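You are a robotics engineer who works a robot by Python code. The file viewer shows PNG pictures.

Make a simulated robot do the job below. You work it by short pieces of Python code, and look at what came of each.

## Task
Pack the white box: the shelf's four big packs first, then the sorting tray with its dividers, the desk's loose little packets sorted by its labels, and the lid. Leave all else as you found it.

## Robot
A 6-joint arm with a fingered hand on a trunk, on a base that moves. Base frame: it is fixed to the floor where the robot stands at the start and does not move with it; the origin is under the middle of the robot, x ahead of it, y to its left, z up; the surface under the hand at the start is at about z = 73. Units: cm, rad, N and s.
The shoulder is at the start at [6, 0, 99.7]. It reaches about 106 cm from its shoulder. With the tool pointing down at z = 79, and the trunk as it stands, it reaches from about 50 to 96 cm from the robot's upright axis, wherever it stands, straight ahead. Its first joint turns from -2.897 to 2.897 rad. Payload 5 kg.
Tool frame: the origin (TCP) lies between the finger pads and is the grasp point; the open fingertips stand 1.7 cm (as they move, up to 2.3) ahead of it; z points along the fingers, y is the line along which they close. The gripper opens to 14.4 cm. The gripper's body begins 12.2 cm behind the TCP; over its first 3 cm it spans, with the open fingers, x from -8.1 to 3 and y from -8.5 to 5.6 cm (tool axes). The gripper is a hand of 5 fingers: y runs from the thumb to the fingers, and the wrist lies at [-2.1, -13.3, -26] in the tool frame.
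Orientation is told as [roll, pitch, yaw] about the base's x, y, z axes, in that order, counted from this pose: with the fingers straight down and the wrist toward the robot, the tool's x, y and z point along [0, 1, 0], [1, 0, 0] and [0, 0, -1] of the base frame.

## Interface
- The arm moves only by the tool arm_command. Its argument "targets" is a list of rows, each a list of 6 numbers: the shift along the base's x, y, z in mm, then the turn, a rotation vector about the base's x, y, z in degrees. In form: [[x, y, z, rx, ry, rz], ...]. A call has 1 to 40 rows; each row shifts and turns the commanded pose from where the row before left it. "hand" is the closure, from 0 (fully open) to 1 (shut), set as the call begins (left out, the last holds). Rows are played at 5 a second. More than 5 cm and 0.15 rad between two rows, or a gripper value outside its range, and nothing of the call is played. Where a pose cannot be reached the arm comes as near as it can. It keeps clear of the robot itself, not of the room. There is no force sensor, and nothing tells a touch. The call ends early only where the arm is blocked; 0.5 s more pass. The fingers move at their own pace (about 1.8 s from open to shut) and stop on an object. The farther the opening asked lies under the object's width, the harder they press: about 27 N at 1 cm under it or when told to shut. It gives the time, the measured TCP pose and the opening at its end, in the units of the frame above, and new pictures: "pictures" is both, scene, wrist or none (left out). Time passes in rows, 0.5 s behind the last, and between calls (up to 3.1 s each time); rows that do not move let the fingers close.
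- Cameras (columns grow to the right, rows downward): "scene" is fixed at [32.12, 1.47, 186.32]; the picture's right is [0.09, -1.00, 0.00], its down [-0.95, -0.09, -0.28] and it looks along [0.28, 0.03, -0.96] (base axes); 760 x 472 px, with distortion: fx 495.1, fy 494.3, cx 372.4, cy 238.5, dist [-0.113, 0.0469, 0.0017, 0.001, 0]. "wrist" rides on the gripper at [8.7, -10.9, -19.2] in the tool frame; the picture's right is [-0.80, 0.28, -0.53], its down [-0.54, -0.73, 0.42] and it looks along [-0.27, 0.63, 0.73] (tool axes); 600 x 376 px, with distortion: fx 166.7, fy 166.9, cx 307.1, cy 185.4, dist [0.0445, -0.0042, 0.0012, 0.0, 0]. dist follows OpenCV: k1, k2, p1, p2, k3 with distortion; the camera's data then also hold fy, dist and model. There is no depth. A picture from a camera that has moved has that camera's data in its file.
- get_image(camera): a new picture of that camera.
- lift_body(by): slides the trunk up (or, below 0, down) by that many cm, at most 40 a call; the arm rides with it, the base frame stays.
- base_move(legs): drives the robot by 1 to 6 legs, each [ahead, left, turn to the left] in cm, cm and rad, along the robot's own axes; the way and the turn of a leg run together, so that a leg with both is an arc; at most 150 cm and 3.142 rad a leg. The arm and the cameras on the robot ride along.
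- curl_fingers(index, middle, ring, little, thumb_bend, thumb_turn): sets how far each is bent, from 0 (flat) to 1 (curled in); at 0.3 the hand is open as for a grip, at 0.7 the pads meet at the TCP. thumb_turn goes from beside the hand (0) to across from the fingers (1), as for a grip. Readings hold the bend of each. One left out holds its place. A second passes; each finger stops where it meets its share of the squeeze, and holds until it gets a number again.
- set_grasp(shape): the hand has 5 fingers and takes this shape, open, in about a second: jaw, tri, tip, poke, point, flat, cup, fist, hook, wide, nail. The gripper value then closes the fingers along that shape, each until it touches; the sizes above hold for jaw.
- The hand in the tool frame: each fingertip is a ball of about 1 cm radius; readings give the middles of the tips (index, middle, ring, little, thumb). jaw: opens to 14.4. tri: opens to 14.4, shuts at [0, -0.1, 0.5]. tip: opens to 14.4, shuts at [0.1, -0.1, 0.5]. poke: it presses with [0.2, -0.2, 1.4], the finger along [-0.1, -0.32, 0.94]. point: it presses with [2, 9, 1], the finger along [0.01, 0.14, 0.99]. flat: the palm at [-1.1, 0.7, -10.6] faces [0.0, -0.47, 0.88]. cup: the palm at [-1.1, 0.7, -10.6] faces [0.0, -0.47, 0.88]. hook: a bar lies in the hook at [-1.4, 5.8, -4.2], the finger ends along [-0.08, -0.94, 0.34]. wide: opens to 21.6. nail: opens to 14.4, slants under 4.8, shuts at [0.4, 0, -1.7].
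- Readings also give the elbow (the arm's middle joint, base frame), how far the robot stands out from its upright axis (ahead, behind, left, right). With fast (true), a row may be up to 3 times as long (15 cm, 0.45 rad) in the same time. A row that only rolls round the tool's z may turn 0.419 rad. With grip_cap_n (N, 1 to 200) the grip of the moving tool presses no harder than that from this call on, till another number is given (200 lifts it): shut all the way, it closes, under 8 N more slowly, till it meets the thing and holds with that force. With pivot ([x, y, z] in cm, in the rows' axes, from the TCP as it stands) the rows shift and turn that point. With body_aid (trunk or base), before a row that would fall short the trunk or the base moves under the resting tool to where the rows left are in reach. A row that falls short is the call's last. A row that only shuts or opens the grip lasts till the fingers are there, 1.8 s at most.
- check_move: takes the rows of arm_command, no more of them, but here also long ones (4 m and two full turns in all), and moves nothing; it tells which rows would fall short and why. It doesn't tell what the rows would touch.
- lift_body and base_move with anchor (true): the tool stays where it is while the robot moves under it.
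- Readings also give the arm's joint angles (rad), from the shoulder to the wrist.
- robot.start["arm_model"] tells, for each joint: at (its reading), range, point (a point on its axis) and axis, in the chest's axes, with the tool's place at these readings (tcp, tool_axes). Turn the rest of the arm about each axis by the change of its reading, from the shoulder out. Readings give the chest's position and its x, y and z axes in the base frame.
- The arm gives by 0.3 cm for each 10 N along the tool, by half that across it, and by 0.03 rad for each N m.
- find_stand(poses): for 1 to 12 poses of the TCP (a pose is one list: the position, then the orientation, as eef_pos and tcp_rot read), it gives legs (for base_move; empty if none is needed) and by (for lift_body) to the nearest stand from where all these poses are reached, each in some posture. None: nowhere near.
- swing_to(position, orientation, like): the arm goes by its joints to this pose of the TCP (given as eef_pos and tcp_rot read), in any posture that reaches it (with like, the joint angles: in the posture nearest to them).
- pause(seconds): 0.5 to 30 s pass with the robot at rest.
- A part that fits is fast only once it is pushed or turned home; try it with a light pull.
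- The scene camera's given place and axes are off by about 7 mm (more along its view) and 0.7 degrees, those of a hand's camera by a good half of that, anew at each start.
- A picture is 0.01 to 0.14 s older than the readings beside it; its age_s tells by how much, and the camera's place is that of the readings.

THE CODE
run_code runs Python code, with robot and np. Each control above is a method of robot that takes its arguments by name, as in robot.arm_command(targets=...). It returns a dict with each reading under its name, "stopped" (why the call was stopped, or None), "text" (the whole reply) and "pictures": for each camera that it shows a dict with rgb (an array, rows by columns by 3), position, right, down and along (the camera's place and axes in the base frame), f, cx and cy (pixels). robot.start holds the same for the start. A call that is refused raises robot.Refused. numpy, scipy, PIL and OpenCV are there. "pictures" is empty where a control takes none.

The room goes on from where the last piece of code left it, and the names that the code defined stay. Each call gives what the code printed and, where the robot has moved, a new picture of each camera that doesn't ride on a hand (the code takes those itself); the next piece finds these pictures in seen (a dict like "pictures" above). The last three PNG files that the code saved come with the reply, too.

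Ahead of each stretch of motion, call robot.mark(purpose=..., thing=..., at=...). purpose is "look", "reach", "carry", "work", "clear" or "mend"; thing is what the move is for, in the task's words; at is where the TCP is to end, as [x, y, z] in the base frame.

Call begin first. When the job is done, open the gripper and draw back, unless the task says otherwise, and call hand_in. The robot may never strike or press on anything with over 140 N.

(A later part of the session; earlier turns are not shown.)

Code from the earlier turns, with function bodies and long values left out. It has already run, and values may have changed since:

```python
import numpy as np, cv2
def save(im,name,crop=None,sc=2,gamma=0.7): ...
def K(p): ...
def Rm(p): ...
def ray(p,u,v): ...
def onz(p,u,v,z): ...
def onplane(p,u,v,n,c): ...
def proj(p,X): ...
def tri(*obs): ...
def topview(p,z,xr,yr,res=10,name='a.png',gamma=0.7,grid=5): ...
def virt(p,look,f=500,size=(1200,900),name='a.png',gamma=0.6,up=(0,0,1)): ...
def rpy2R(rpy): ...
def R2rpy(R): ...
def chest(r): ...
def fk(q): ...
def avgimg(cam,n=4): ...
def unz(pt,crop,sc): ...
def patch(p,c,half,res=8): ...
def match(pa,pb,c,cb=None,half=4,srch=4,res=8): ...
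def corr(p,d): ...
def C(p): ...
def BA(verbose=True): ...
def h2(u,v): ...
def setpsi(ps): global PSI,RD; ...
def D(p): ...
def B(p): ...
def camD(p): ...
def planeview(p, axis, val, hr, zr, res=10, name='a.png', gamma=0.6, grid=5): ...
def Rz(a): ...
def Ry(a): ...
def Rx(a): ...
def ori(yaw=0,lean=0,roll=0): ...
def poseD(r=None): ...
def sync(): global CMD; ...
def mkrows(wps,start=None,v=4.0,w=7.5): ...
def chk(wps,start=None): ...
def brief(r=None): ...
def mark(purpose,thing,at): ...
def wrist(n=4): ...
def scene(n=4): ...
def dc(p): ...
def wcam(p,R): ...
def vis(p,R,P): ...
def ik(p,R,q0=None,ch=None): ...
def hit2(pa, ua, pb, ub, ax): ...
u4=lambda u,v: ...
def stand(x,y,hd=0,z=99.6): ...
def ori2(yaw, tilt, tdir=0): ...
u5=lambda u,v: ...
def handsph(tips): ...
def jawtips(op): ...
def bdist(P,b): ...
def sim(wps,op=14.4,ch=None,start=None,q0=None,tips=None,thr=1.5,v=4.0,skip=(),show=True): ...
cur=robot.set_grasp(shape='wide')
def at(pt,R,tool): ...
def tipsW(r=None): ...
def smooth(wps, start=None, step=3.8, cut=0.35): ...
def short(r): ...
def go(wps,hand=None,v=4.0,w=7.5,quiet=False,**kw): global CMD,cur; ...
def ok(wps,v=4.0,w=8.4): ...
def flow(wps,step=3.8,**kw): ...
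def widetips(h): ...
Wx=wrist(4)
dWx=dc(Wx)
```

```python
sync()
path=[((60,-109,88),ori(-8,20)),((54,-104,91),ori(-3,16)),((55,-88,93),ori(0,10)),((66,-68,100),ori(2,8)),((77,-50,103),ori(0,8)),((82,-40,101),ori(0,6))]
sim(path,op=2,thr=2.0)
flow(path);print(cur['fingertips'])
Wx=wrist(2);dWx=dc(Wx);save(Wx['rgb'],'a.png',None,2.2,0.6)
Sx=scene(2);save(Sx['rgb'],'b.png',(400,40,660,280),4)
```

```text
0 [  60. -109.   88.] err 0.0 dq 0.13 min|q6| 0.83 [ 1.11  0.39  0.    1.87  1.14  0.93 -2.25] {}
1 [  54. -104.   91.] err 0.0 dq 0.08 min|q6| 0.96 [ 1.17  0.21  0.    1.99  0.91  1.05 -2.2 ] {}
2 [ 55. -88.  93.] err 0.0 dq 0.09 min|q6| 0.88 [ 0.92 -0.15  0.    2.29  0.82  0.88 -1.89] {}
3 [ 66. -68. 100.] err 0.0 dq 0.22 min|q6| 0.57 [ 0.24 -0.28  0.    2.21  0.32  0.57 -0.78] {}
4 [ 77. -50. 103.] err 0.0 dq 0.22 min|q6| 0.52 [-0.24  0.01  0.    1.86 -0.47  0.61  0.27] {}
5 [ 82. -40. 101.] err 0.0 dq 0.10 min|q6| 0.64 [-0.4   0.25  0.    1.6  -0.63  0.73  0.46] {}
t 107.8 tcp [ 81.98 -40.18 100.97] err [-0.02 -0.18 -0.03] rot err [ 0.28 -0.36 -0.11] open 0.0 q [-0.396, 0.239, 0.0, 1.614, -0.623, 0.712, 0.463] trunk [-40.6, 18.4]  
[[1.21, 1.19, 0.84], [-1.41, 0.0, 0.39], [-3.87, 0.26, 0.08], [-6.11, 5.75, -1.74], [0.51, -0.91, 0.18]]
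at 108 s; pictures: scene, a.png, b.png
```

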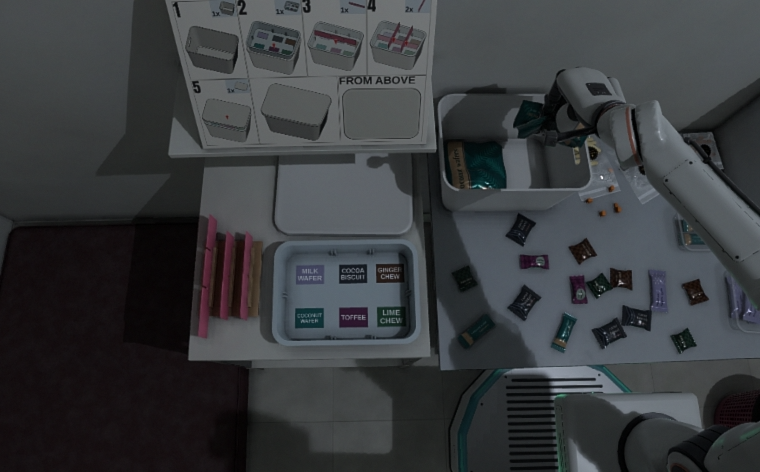

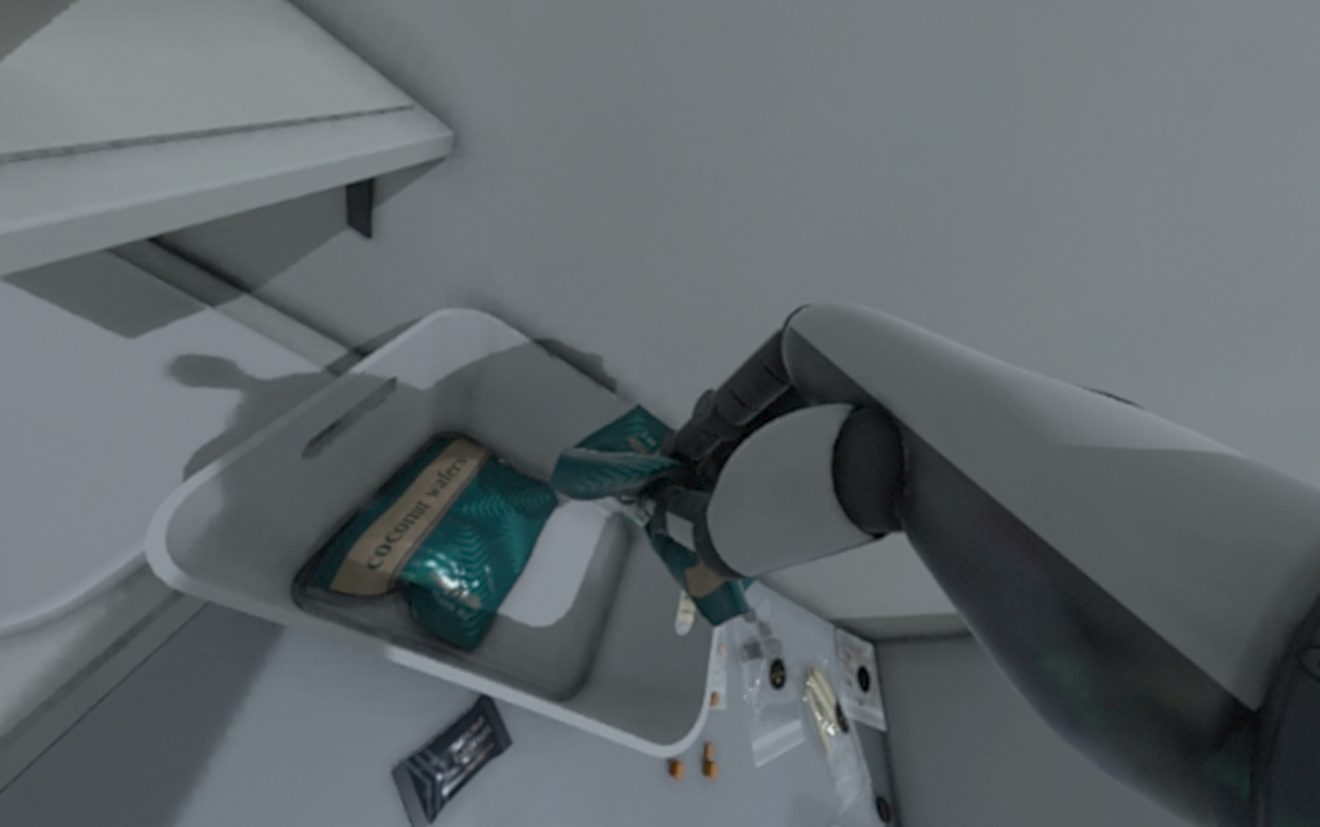

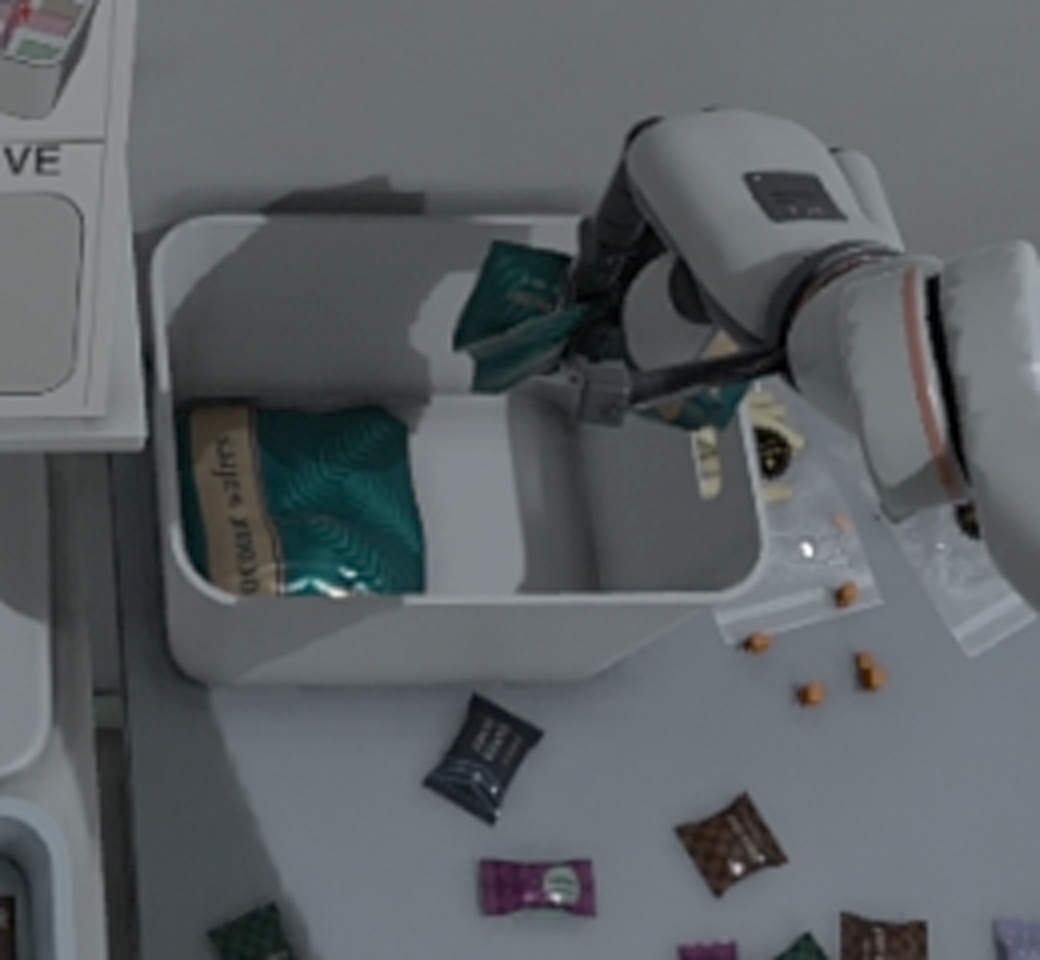

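```python
sync()
sim([((82,-39.8,85),ori(0,4)),((82,-39.8,78.3),ori(0,2))],tips=widetips(0.5),thr=2)
go([((82,-39.8,85),ori(0,4),3.5),((82,-39.8,78.3),ori(0,2),2.2)])
mark('clear',"big pack in the white box",(82,-40,98))
go([(CMD[0],None)],hand=0.47);print(cur['fingertips'])
go([((82,-39.8,85),ori(0,2),2.0),((81,-40.5,97),ori(0,2))])
Wx=wrist(2);dWx=dc(Wx);virt(dWx,(82,-38,76),600,(900,700),'a.png')
```

```text
0 [ 82.  -39.8  85. ] err 0.0 dq 0.13 min|q6| 0.42 [-0.4   0.42  0.    1.76 -0.83  0.42  0.87] {'boxF': (1.8, 'tmid'), 'boxF2': (1.9, 'ttip')}
1 [ 82.  -39.8  78.3] err 0.0 dq 0.09 min|q6| 0.35 [-0.39  0.53  0.    1.77 -0.95  0.35  1.05] {'boxF': (1.9, 'tmid'), 'boxF2': (1.3, 'tip_'), 'boxB2': (1.9, 'dip2')}
t 113.7 tcp [ 81.87 -39.7   78.3 ] err [-0.13  0.1  -0.  ] rot err [-0.17  0.4   0.03] open 0.0 q [-0.396, 0.532, 0.0, 1.759, -0.929, 0.358, 1.016] trunk [-40.6, 18.4]  
t 114.6 tcp [ 81.86 -39.67  78.28] err [-0.14  0.13 -0.02] rot err [-0.17  0.4   0.03] open 11.39 q [-0.396, 0.532, 0.0, 1.759, -0.935, 0.358, 1.023] trunk [-40.6, 18.4]  
[[0.94, 6.66, 0.62], [-1.48, 6.71, 0.61], [-4.02, 6.74, -0.01], [-6.1, 6.85, -2.13], [-0.04, -6.94, 0.3]]
t 116.7 tcp [ 80.85 -40.21  97.05] err [-0.15  0.29  0.05] rot err [-0.17  0.4   0.03] open 11.44 q [-0.393, 0.281, 0.0, 1.627, -0.581, 0.731, 0.422] trunk [-40.6, 18.4]
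at 117 s; pictures: scene, a.png
```

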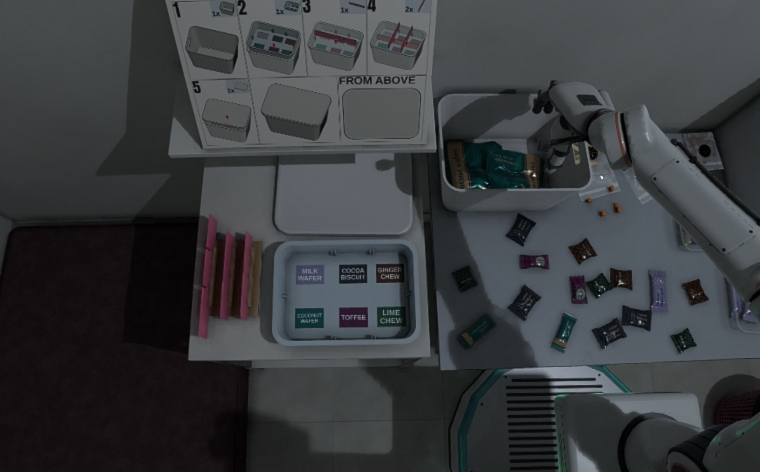

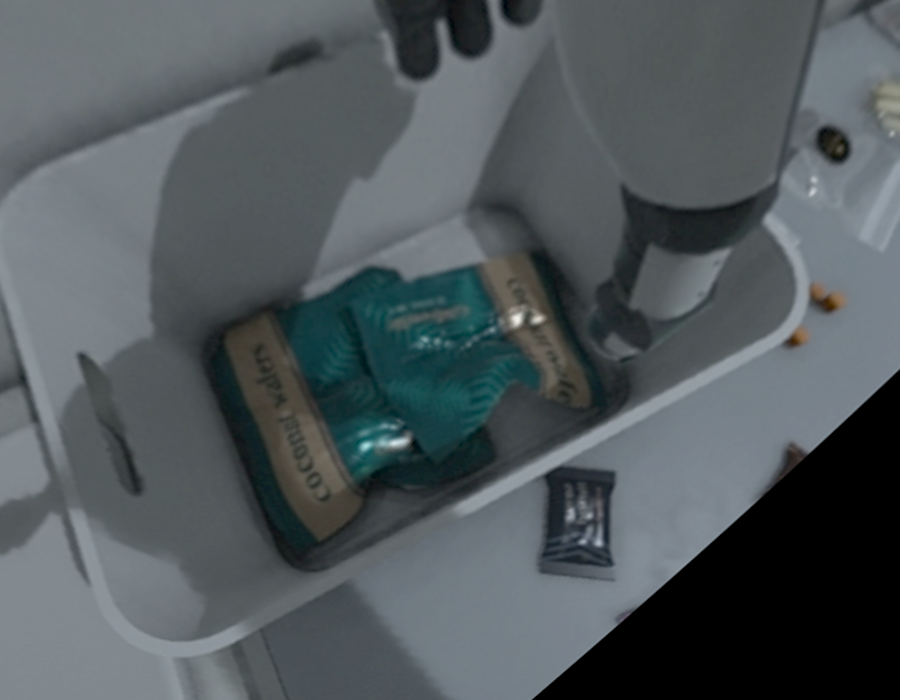

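```python
sync()
Rg=ori(-9,22);gB=(np.array([68,-124.8,106.2]),Rg)
print(np.array(widetips(0.22))@Rg.T+gB[0])
mark('reach',"big pack (upper right, toffee)",gB[0])
path=[((76,-50,100),ori(0,3)),((65,-72,101),ori(-3,6)),((53,-92,104),ori(-6,12)),((52,-110,107),ori(-9,20)),((59,-123,108),Rg),((65.5,-124.8,107.2),Rg)]
sim(path+[gB],tips=widetips(0.22),thr=2.0);print(ok(smooth(path)))
```

```text
[[  76.67 -125.31  109.96]
 [  76.32 -127.69  109.9 ]
 [  75.75 -129.98  110.41]
 [  73.99 -132.03  112.59]
 [  59.09 -123.39  102.97]]
0 [ 76. -50. 100.] err 0.0 dq 0.09 min|q6| 0.66 [-0.23  0.04  0.    1.86 -0.41  0.66  0.2 ] {}
1 [ 65. -72. 101.] err 0.0 dq 0.17 min|q6| 0.59 [ 0.33 -0.28  0.    2.17  0.23  0.65 -0.73] {}
2 [ 53. -92. 104.] err 0.0 dq 0.19 min|q6| 0.69 [ 1.03 -0.25  0.    2.12  0.6   1.07 -1.67] {}
3 [  52. -110.  107.] err 0.0 dq 0.10 min|q6| 1.10 [ 1.26  0.14  0.    1.71  0.71  1.25 -1.92] {}
4 [  59. -123.  108.] err 0.0 dq 0.18 min|q6| 1.25 [ 1.22  0.57  0.    1.11  0.65  1.31 -1.77] {}
5 [  65.5 -124.8  107.2] err 0.0 dq 0.13 min|q6| 1.27 [ 1.14  0.72  0.    0.88  0.61  1.27 -1.64] {}
6 [  68.  -124.8  106.2] err 0.0 dq 0.05 min|q6| 1.24 [ 1.11  0.77  0.    0.83  0.61  1.24 -1.6 ] {}
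True
at 117 s; pictures: scene
```

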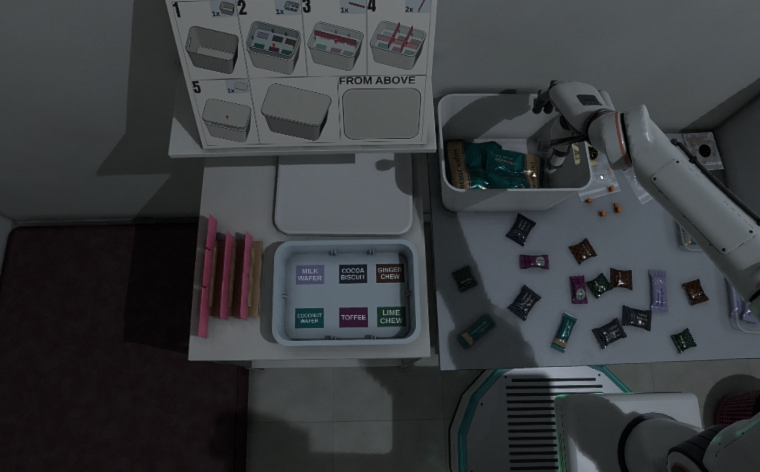

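```python
path[-1]=((66.5,-124.8,105.9),Rg);path[-2]=((58,-123,107.3),Rg)
flow(path,hand=0.25);print(tipsW())
Wx=wrist(4);dWx=dc(Wx)
virt(dWx,(66,-124,105),700,(1000,800),'a.png',0.5);topview(dWx,104.5,(52,85),(-140,-110),24,'b.png',0.5);
```

```text
t 123.2 tcp [  66.76 -124.84  105.95] err [ 0.26 -0.04  0.05] rot err [-0.03  0.12  0.07] open 16.27 q [1.119, 0.738, 0.0, 0.88, 0.627, 1.237, -1.634] trunk [-40.6, 18.4]  
[[  75.15 -125.19  109.4 ]
 [  74.89 -127.65  109.36]
 [  74.31 -130.08  109.74]
 [  72.76 -131.93  112.31]
 [  58.18 -123.51  102.77]]
at 123 s; pictures: scene, a.png, b.png
```

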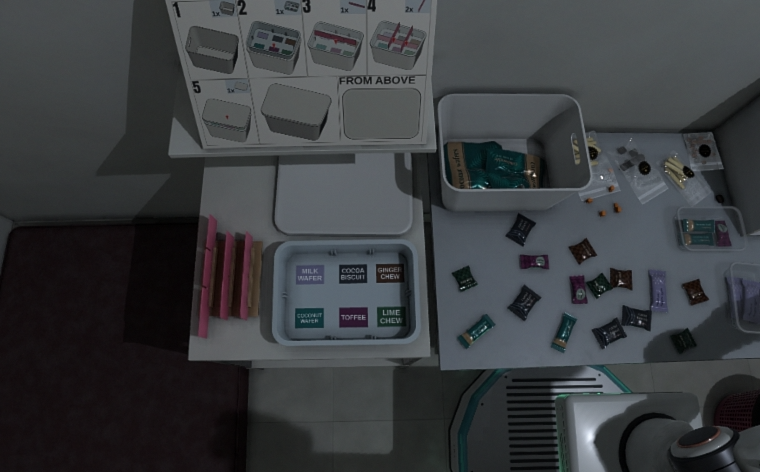

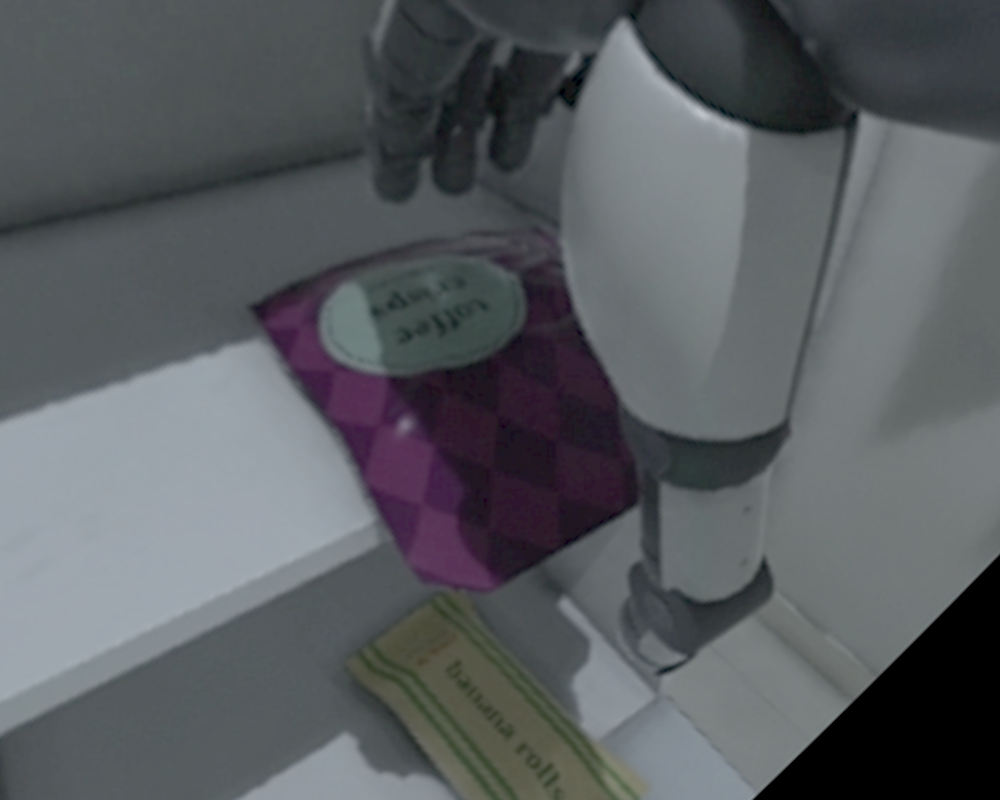

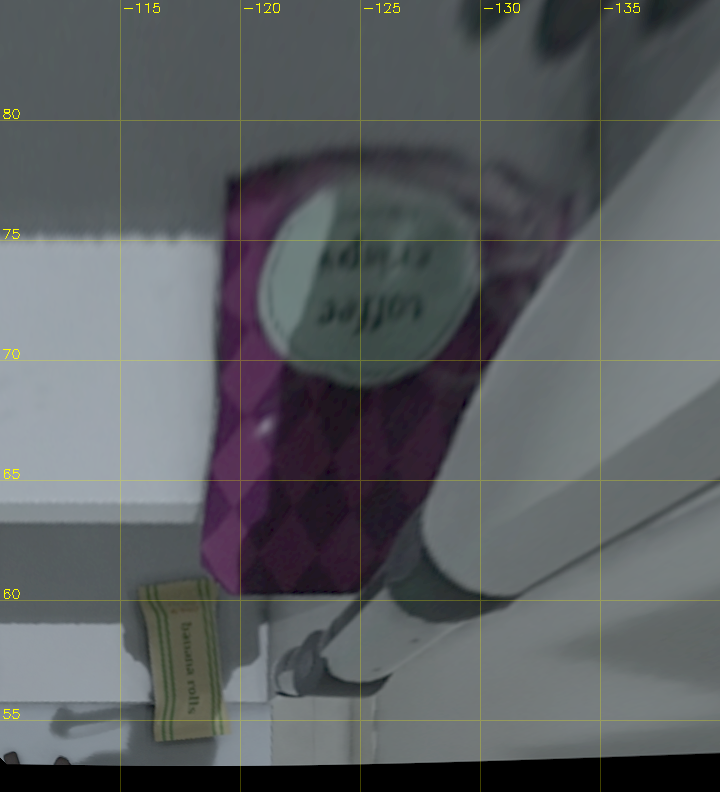

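```python
sync()
go([((67.8,-125,105.1),Rg,0.8)],hand=0.55,quiet=True);print(tipsW())
go([((67.8,-125,106.1),Rg,1.0)]+[(None,None)]*7,hand=1.0,grip_cap_n=25);print(cur['fingertips'])
mark('carry',"big pack (upper right, toffee) into the white box",(81,-29.5,81))
go([(CMD[0]+[0,0.3,2],None,1.0),(CMD[0]+[-1,1,6],None,2.0)]);print(cur['fingertips'])
Wx=wrist(2);dWx=dc(Wx)
virt(dWx,(67,-124,109),700,(1000,800),'a.png',0.5);
```

```text
[[  74.8  -125.31  107.22]
 [  74.3  -127.82  107.18]
 [  73.86 -130.06  107.78]
 [  72.84 -132.1   110.05]
 [  61.22 -124.17  101.89]]
t 126.1 tcp [  67.82 -125.23  106.18] err [ 0.02 -0.23  0.08] rot err [ 0.06 -0.3   0.08] open 5.51 q [1.11, 0.764, 0.0, 0.836, 0.621, 1.241, -1.613] trunk [-40.6, 18.4]  
[[0.89, 3.15, 0.64], [-1.5, 3.11, 0.63], [-3.86, 3.41, 0.13], [-6.13, 3.06, -1.65], [0.15, -4.77, 0.48]]
t 127.8 tcp [  66.75 -124.27  112.06] err [-0.05 -0.27 -0.04] rot err [ 0.06 -0.3   0.08] open 0.0 q [1.119, 0.737, 0.0, 0.735, 0.536, 1.342, -1.536] trunk [-40.6, 18.4]  
[[0.86, 0.53, 0.68], [-1.52, 0.27, 0.57], [-3.91, 0.56, 0.06], [-6.1, 0.63, -1.75], [0.03, -1.22, 0.48]]
at 128 s; pictures: scene, a.png
```

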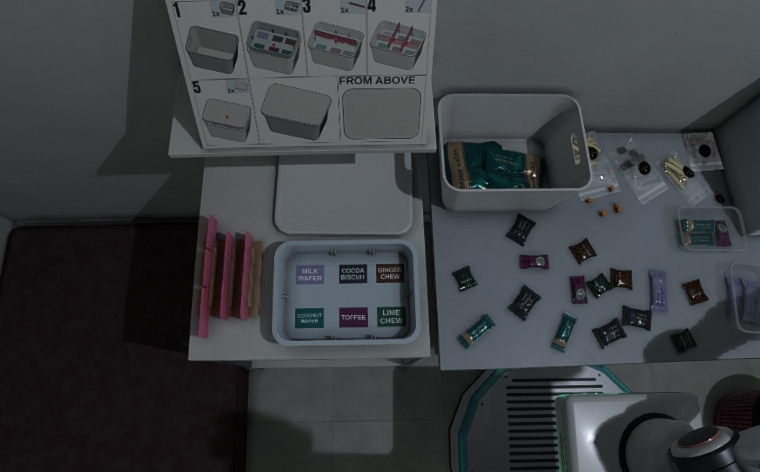

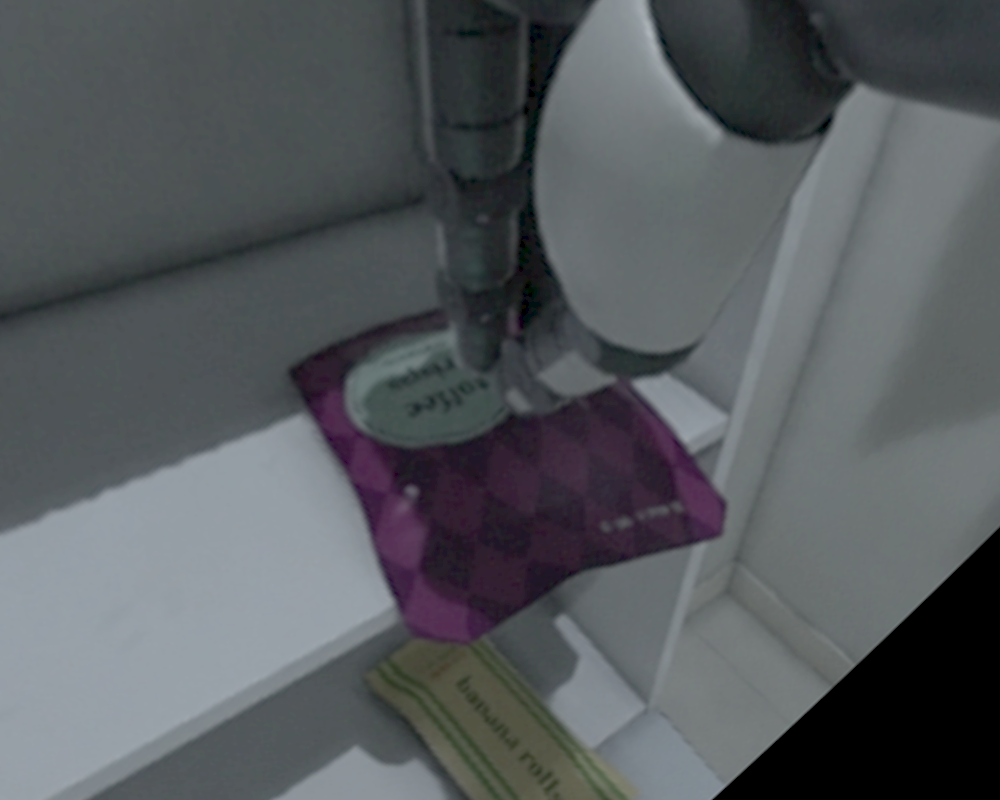

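```python
Wx=wrist(4);dWx=dc(Wx)
topview(dWx,104.3,(52,85),(-140,-110),24,'b.png',0.5);
```

```text
at 128 s; pictures: b.png
```

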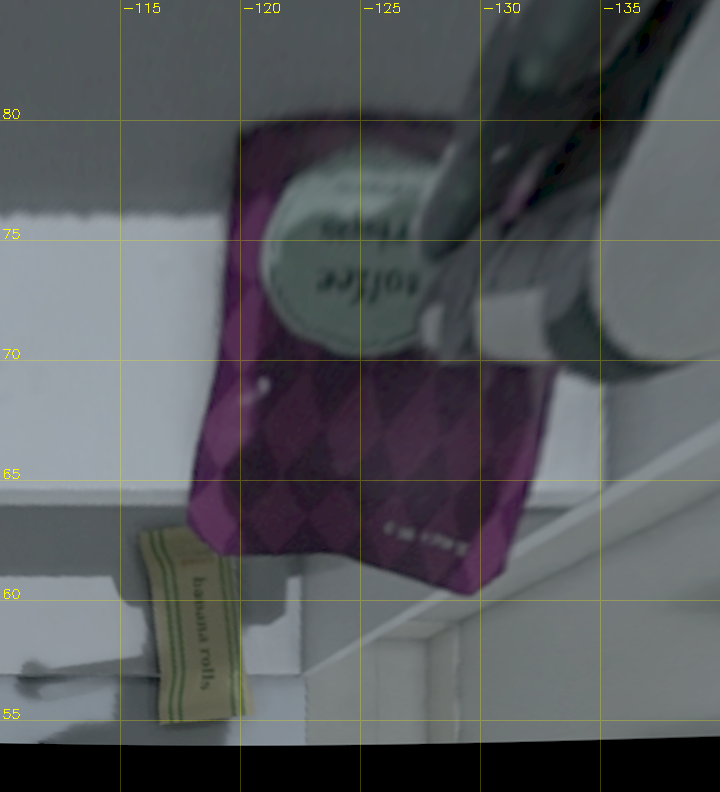

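```python
def settle(maxn=4,tol=0.12):
    global cur
    for i in range(maxn):
        o=cur['opening'];f=np.array(cur['fingertips']);cur=robot.pause(seconds=0.5)
        if abs(np.array(cur['fingertips'])-f)[[0,1,4]].max()<tol: break
    print('open',cur['opening'],cur['fingertips'])
sync()
Rg=ori(-8,12);gB=(np.array([68,-124.6,105.25]),Rg)
mark('mend',"big pack (upper right, toffee): grip it again",gB[0])
path=[((67.5,-124.6,109),ori(-8,16)),gB]
sim(path,tips=widetips(0.33),thr=2.0);print(ok(path))
go([(*path[0],0.6)],hand=0.33,quiet=True);print(tipsW())
go([(*gB,1.3)]);print(tipsW())
go([(None,None)],hand=1.0,grip_cap_n=25,quiet=True);settle(8)
Wx=wrist(2);dWx=dc(Wx)
virt(dWx,(67,-124,106),700,(1000,800),'a.png',0.5);
```

```text
0 [  67.5 -124.6  109. ] err 0.0 dq 0.22 min|q6| 1.45 [ 1.09  0.88  0.    0.52  0.36  1.45 -1.46] {}
1 [  68.   -124.6   105.25] err 0.0 dq 0.07 min|q6| 1.45 [ 1.06  0.92  0.    0.5   0.29  1.45 -1.44] {}
True
[[  75.03 -124.72  110.54]
 [  75.27 -127.06  110.79]
 [  74.84 -129.46  111.25]
 [  73.47 -131.42  113.69]
 [  59.63 -123.4   106.34]]
t 131.2 tcp [  67.81 -124.49  105.19] err [-0.19  0.11 -0.06] rot err [ 0.19 -0.23  0.12] open 14.49 q [1.065, 0.906, 0.0, 0.529, 0.304, 1.445, -1.452] trunk [-40.6, 18.4]  
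[[  75.87 -124.75  106.45]
 [  75.72 -127.08  106.47]
 [  75.31 -129.49  106.93]
 [  74.1  -131.48  109.42]
 [  59.83 -123.37  103.08]]
open 6.35 [[0.9, 0.7, 0.54], [-1.62, 0.83, 0.58], [-3.9, 0.27, 0.03], [-5.96, 0.43, -1.71], [-0.01, -7.89, 0.39]]
at 137 s; pictures: scene, a.png
```

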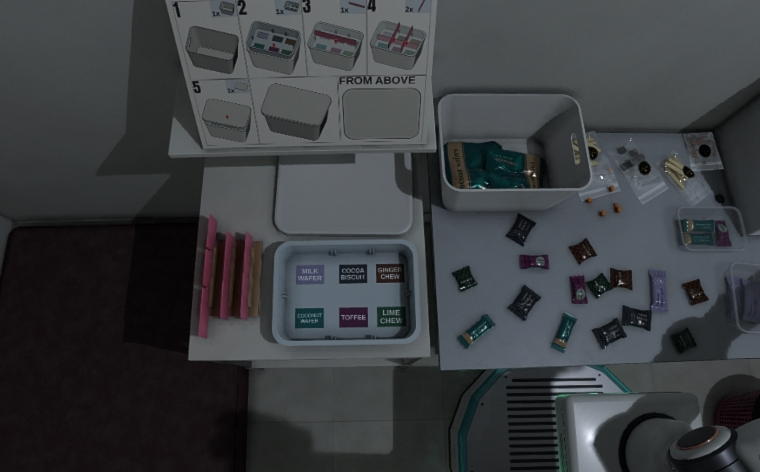

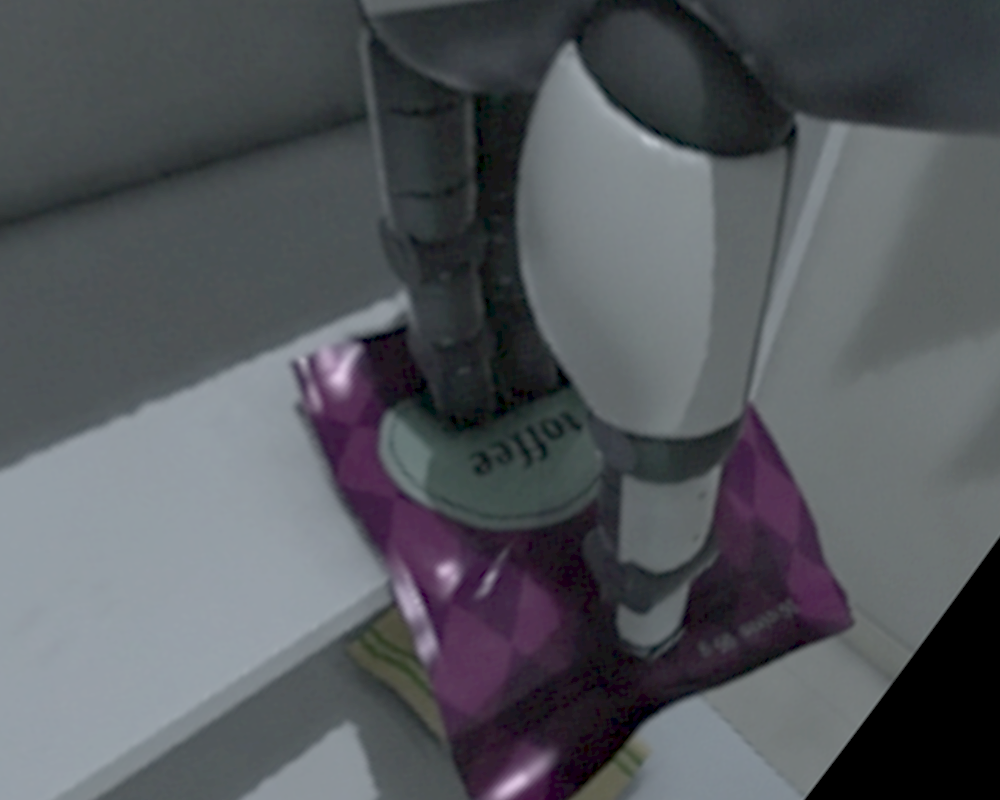

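```python
print(tipsW())
Wx=wrist(4);dWx=dc(Wx)
virt(dWx,(64,-124,104),600,(1100,900),'a.png',0.5);topview(dWx,104.3,(48,85),(-140,-110),24,'b.png',0.5);
```

```text
[[  68.87 -123.75  104.96]
 [  68.66 -126.27  104.95]
 [  67.69 -128.43  105.36]
 [  67.2  -130.45  107.09]
 [  60.4  -123.49  103.28]]
at 140 s; pictures: a.png, b.png
```

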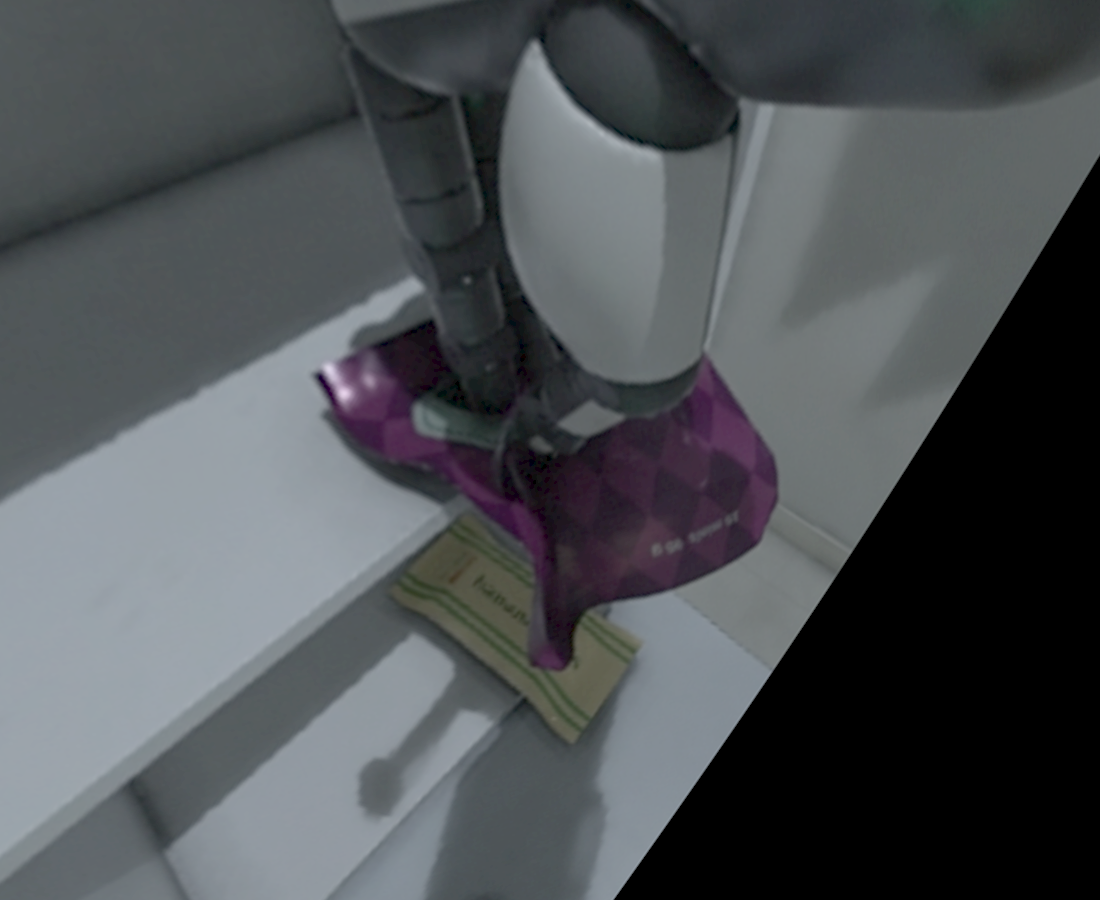

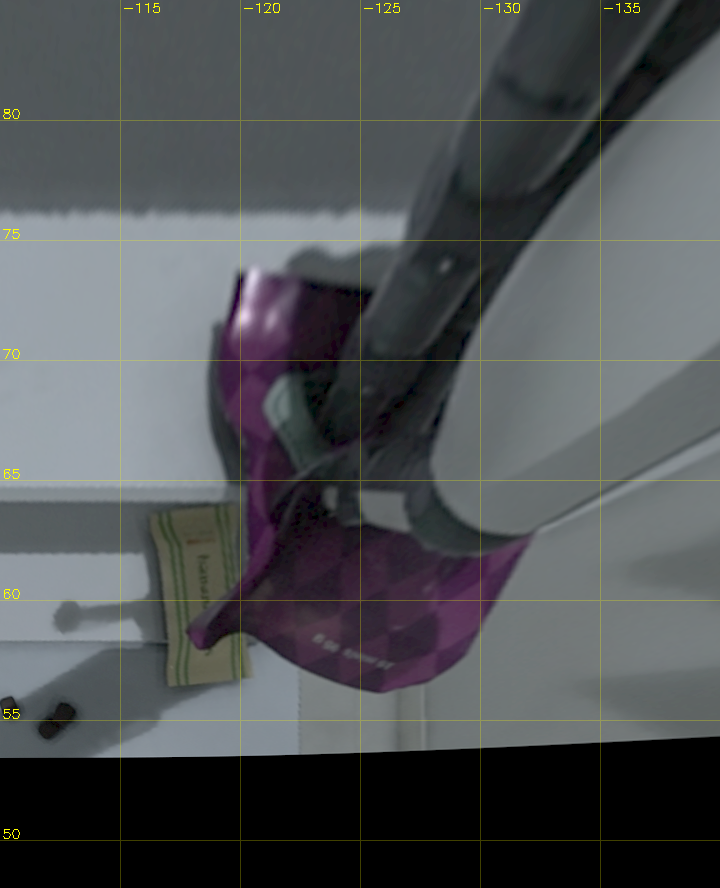

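```python
mark('carry',"big pack (upper right, toffee) into the white box",(81,-29.5,81))
path=[(CMD[0]+[1,0.5,1.5],None),(CMD[0]+[3.5,4,5],ori(-8,15))]
sim(path,op=1,thr=2);print(ok(path))
go([(*path[0],0.8),(*path[1],1.5)]);print(cur['fingertips'])
Wx=wrist(2);dWx=dc(Wx)
virt(dWx,(70,-121,108),600,(1100,900),'a.png',0.5);
```

```text
0 [  69.   -124.1   106.75] err 0.0 dq 0.16 min|q6| 1.52 [ 1.05  0.98  0.    0.36  0.24  1.52 -1.4 ] {'sh1': (1.8, 'ttip')}
1 [  71.5  -120.6   110.25] err 0.0 dq 0.15 min|q6| 1.38 [ 1.    0.8   0.    0.6   0.33  1.38 -1.38] {}
True
t 142.0 tcp [  71.36 -120.61  110.04] err [-0.14 -0.01 -0.21] rot err [ 0.02  0.16 -0.05] open 0.21 q [1.004, 0.792, 0.0, 0.621, 0.335, 1.379, -1.379] trunk [-40.6, 18.4]  
[[0.66, 0.01, 0.45], [-1.47, 0.28, 0.51], [-3.9, 0.27, 0.03], [-5.96, 0.43, -1.71], [-0.66, -1.85, 0.06]]
at 142 s; pictures: scene, a.png
```

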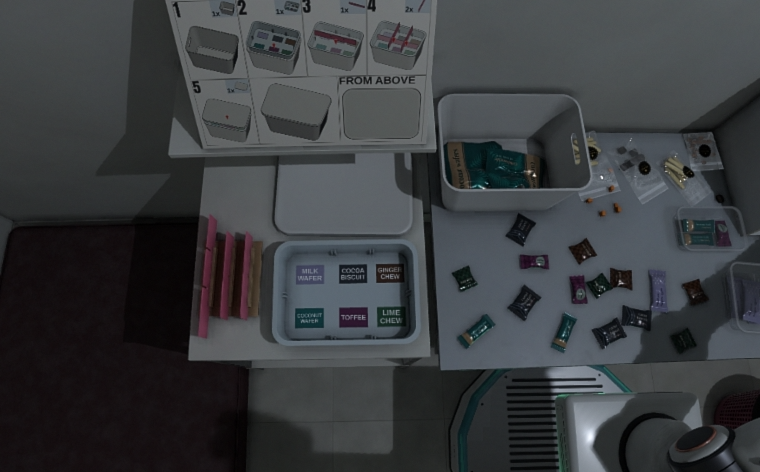

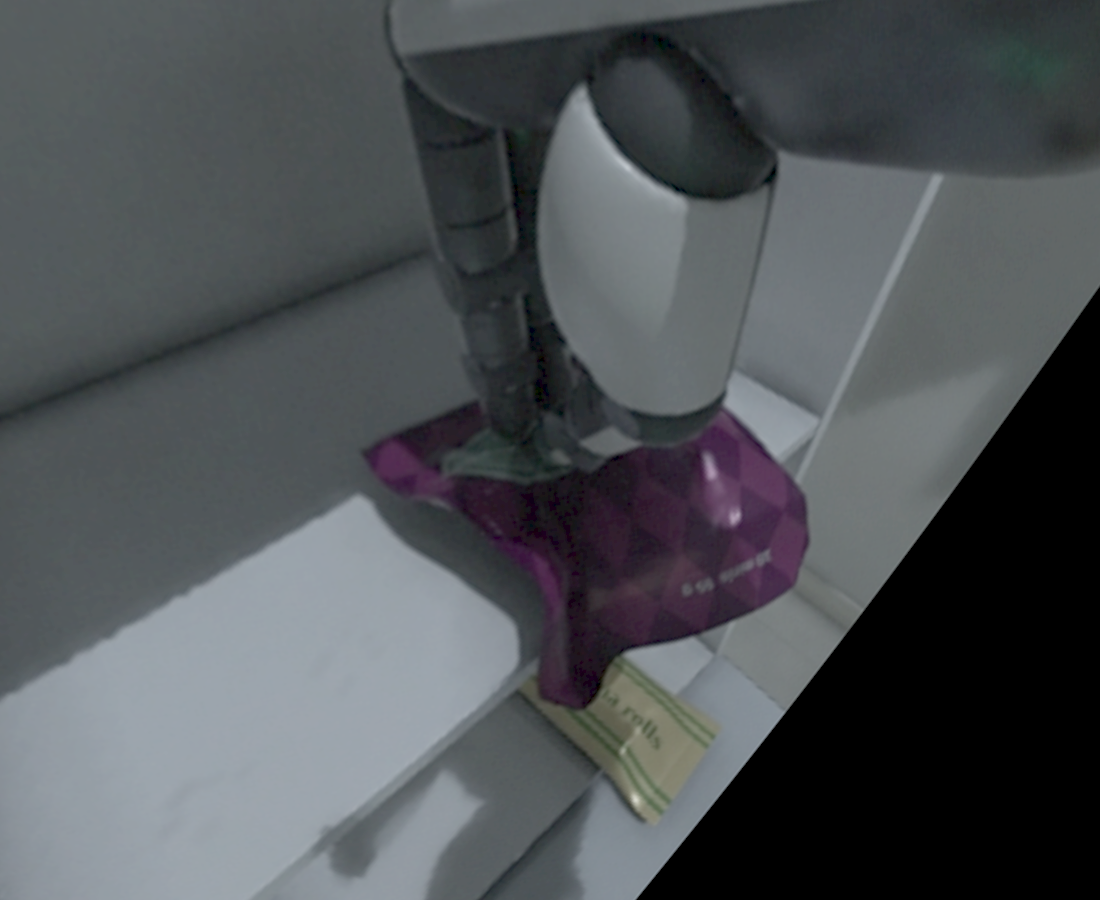

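```python
Wx=wrist(4);dWx=dc(Wx)
virt(dWx,(70,-121,108),600,(1100,900),'a.png',0.5);
```

```text
at 144 s; pictures: a.png
```

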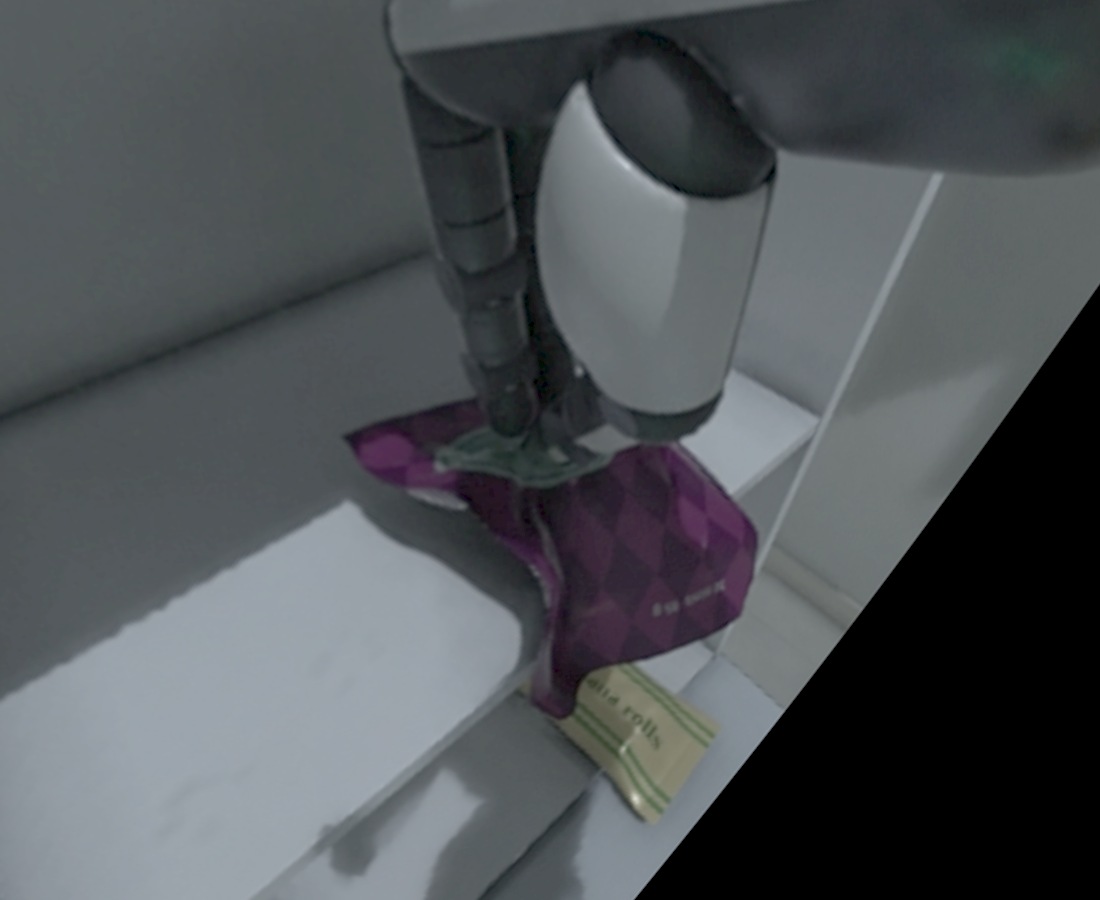

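```python
Wx=wrist(4);dWx=dc(Wx)
virt(dWx,(70,-121,108),1000,(1100,900),'a.png',0.45);
topview(dWx,104.5,(52,88),(-138,-105),24,'b.png',0.5);
```

```text
at 144 s; pictures: a.png, b.png
```

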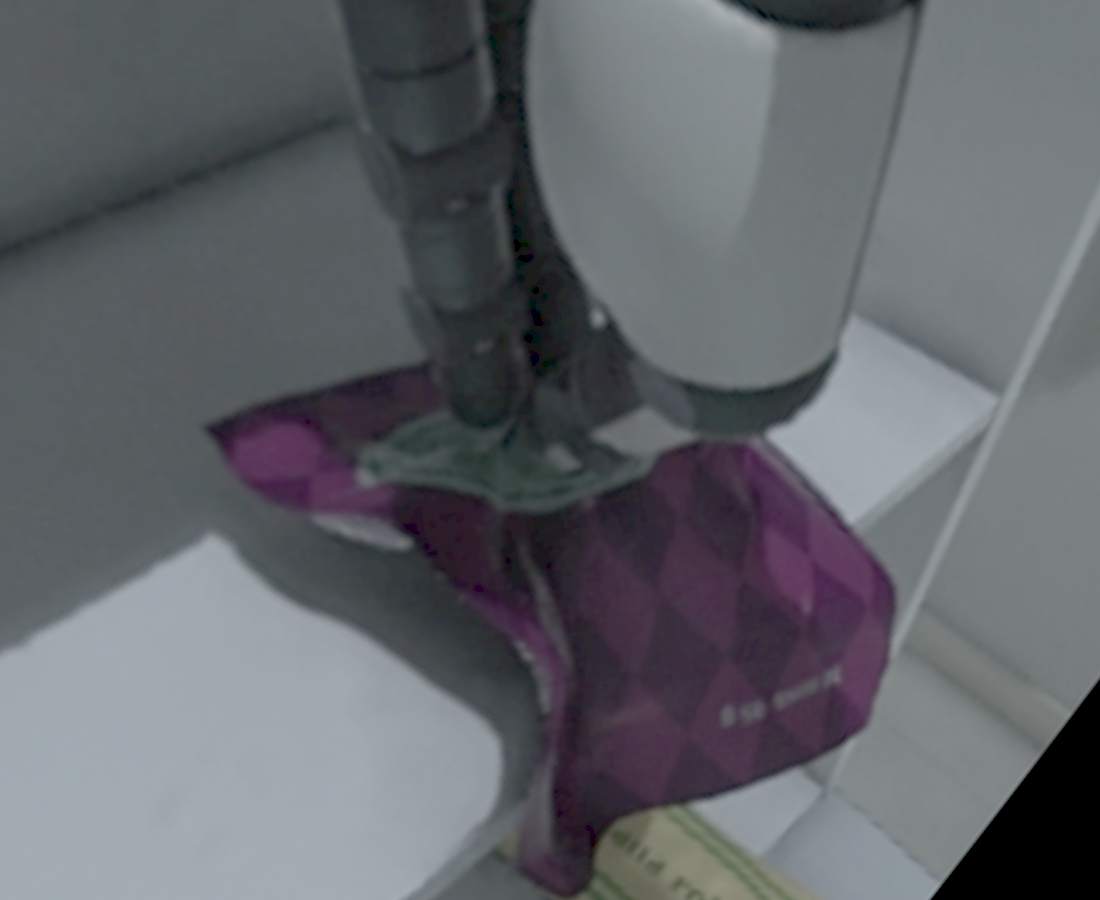

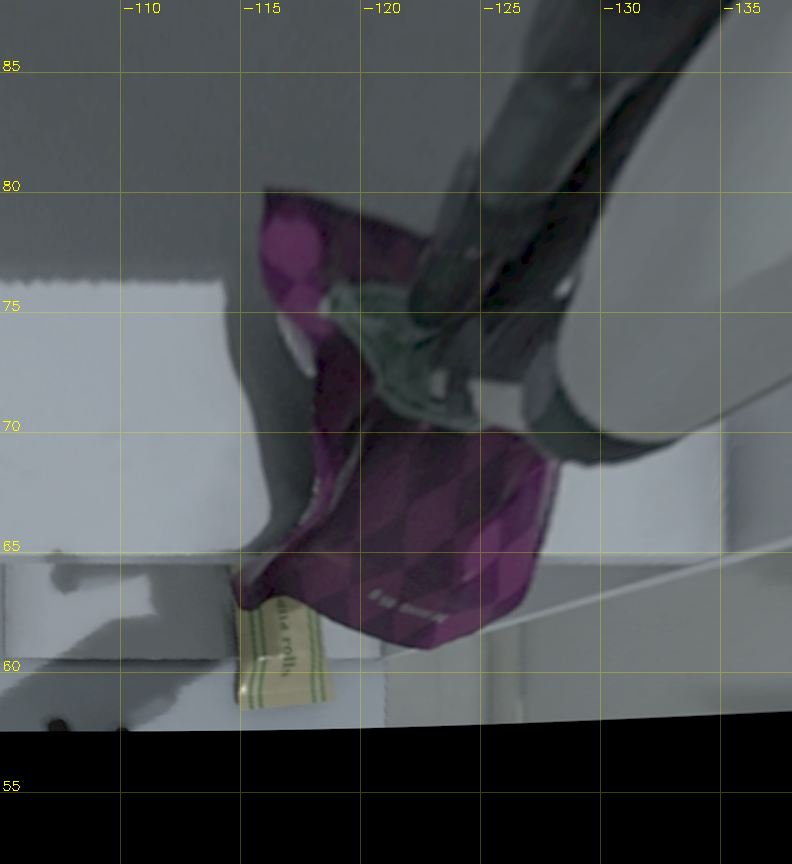

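```python
path=[((71,-117,113),ori(-6,19)),((70,-110,113.3),ori(-3,19))]
sim(path,op=1,thr=3);print(ok(path))
go([(*path[0],1.5),(*path[1],2.0)]);print(cur['fingertips'])
Wx=wrist(2);dWx=dc(Wx)
virt(dWx,CMD[0]+[0,0,-3],700,(1000,800),'a.png',0.45);
```

```text
0 [  71. -117.  113.] err 0.0 dq 0.13 min|q6| 1.30 [ 1.    0.62  0.    0.87  0.48  1.3  -1.47] {}
1 [  70.  -110.   113.3] err 0.0 dq 0.17 min|q6| 1.23 [ 0.97  0.41  0.    1.18  0.54  1.23 -1.54] {}
True
t 146.3 tcp [  69.85 -109.95  113.06] err [-0.15  0.05 -0.24] rot err [-0.2   0.33 -0.02] open 0.04 q [0.967, 0.408, 0.0, 1.185, 0.539, 1.23, -1.543] trunk [-40.6, 18.4]  
[[0.61, 0.17, 0.53], [-1.48, -0.35, 0.32], [-3.9, 0.27, 0.03], [-5.96, 0.43, -1.71], [-0.55, -1.71, 0.25]]
at 146 s; pictures: scene, a.png
```

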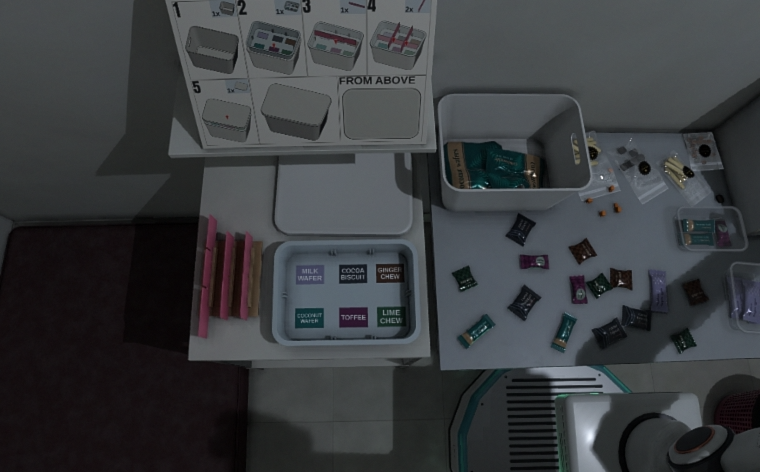

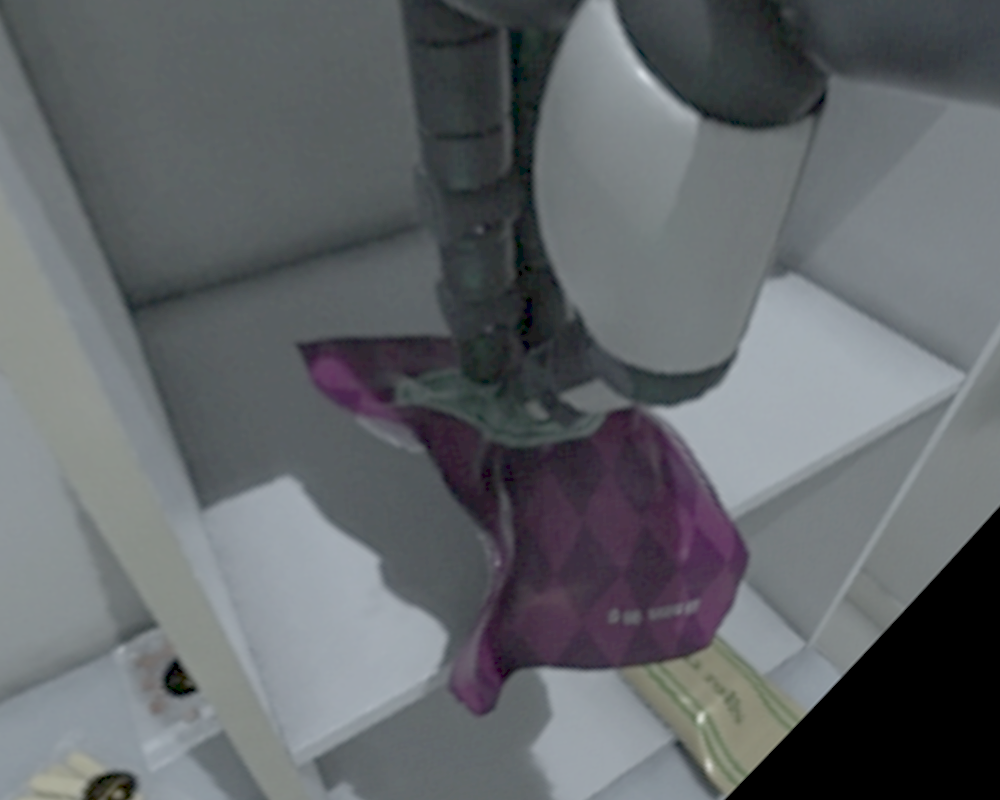

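```python
Wx=wrist(4);dWx=dc(Wx)
virt(dWx,CMD[0]+[0,0,-3],700,(1000,800),'a.png',0.45);
```

```text
at 148 s; pictures: a.png
```

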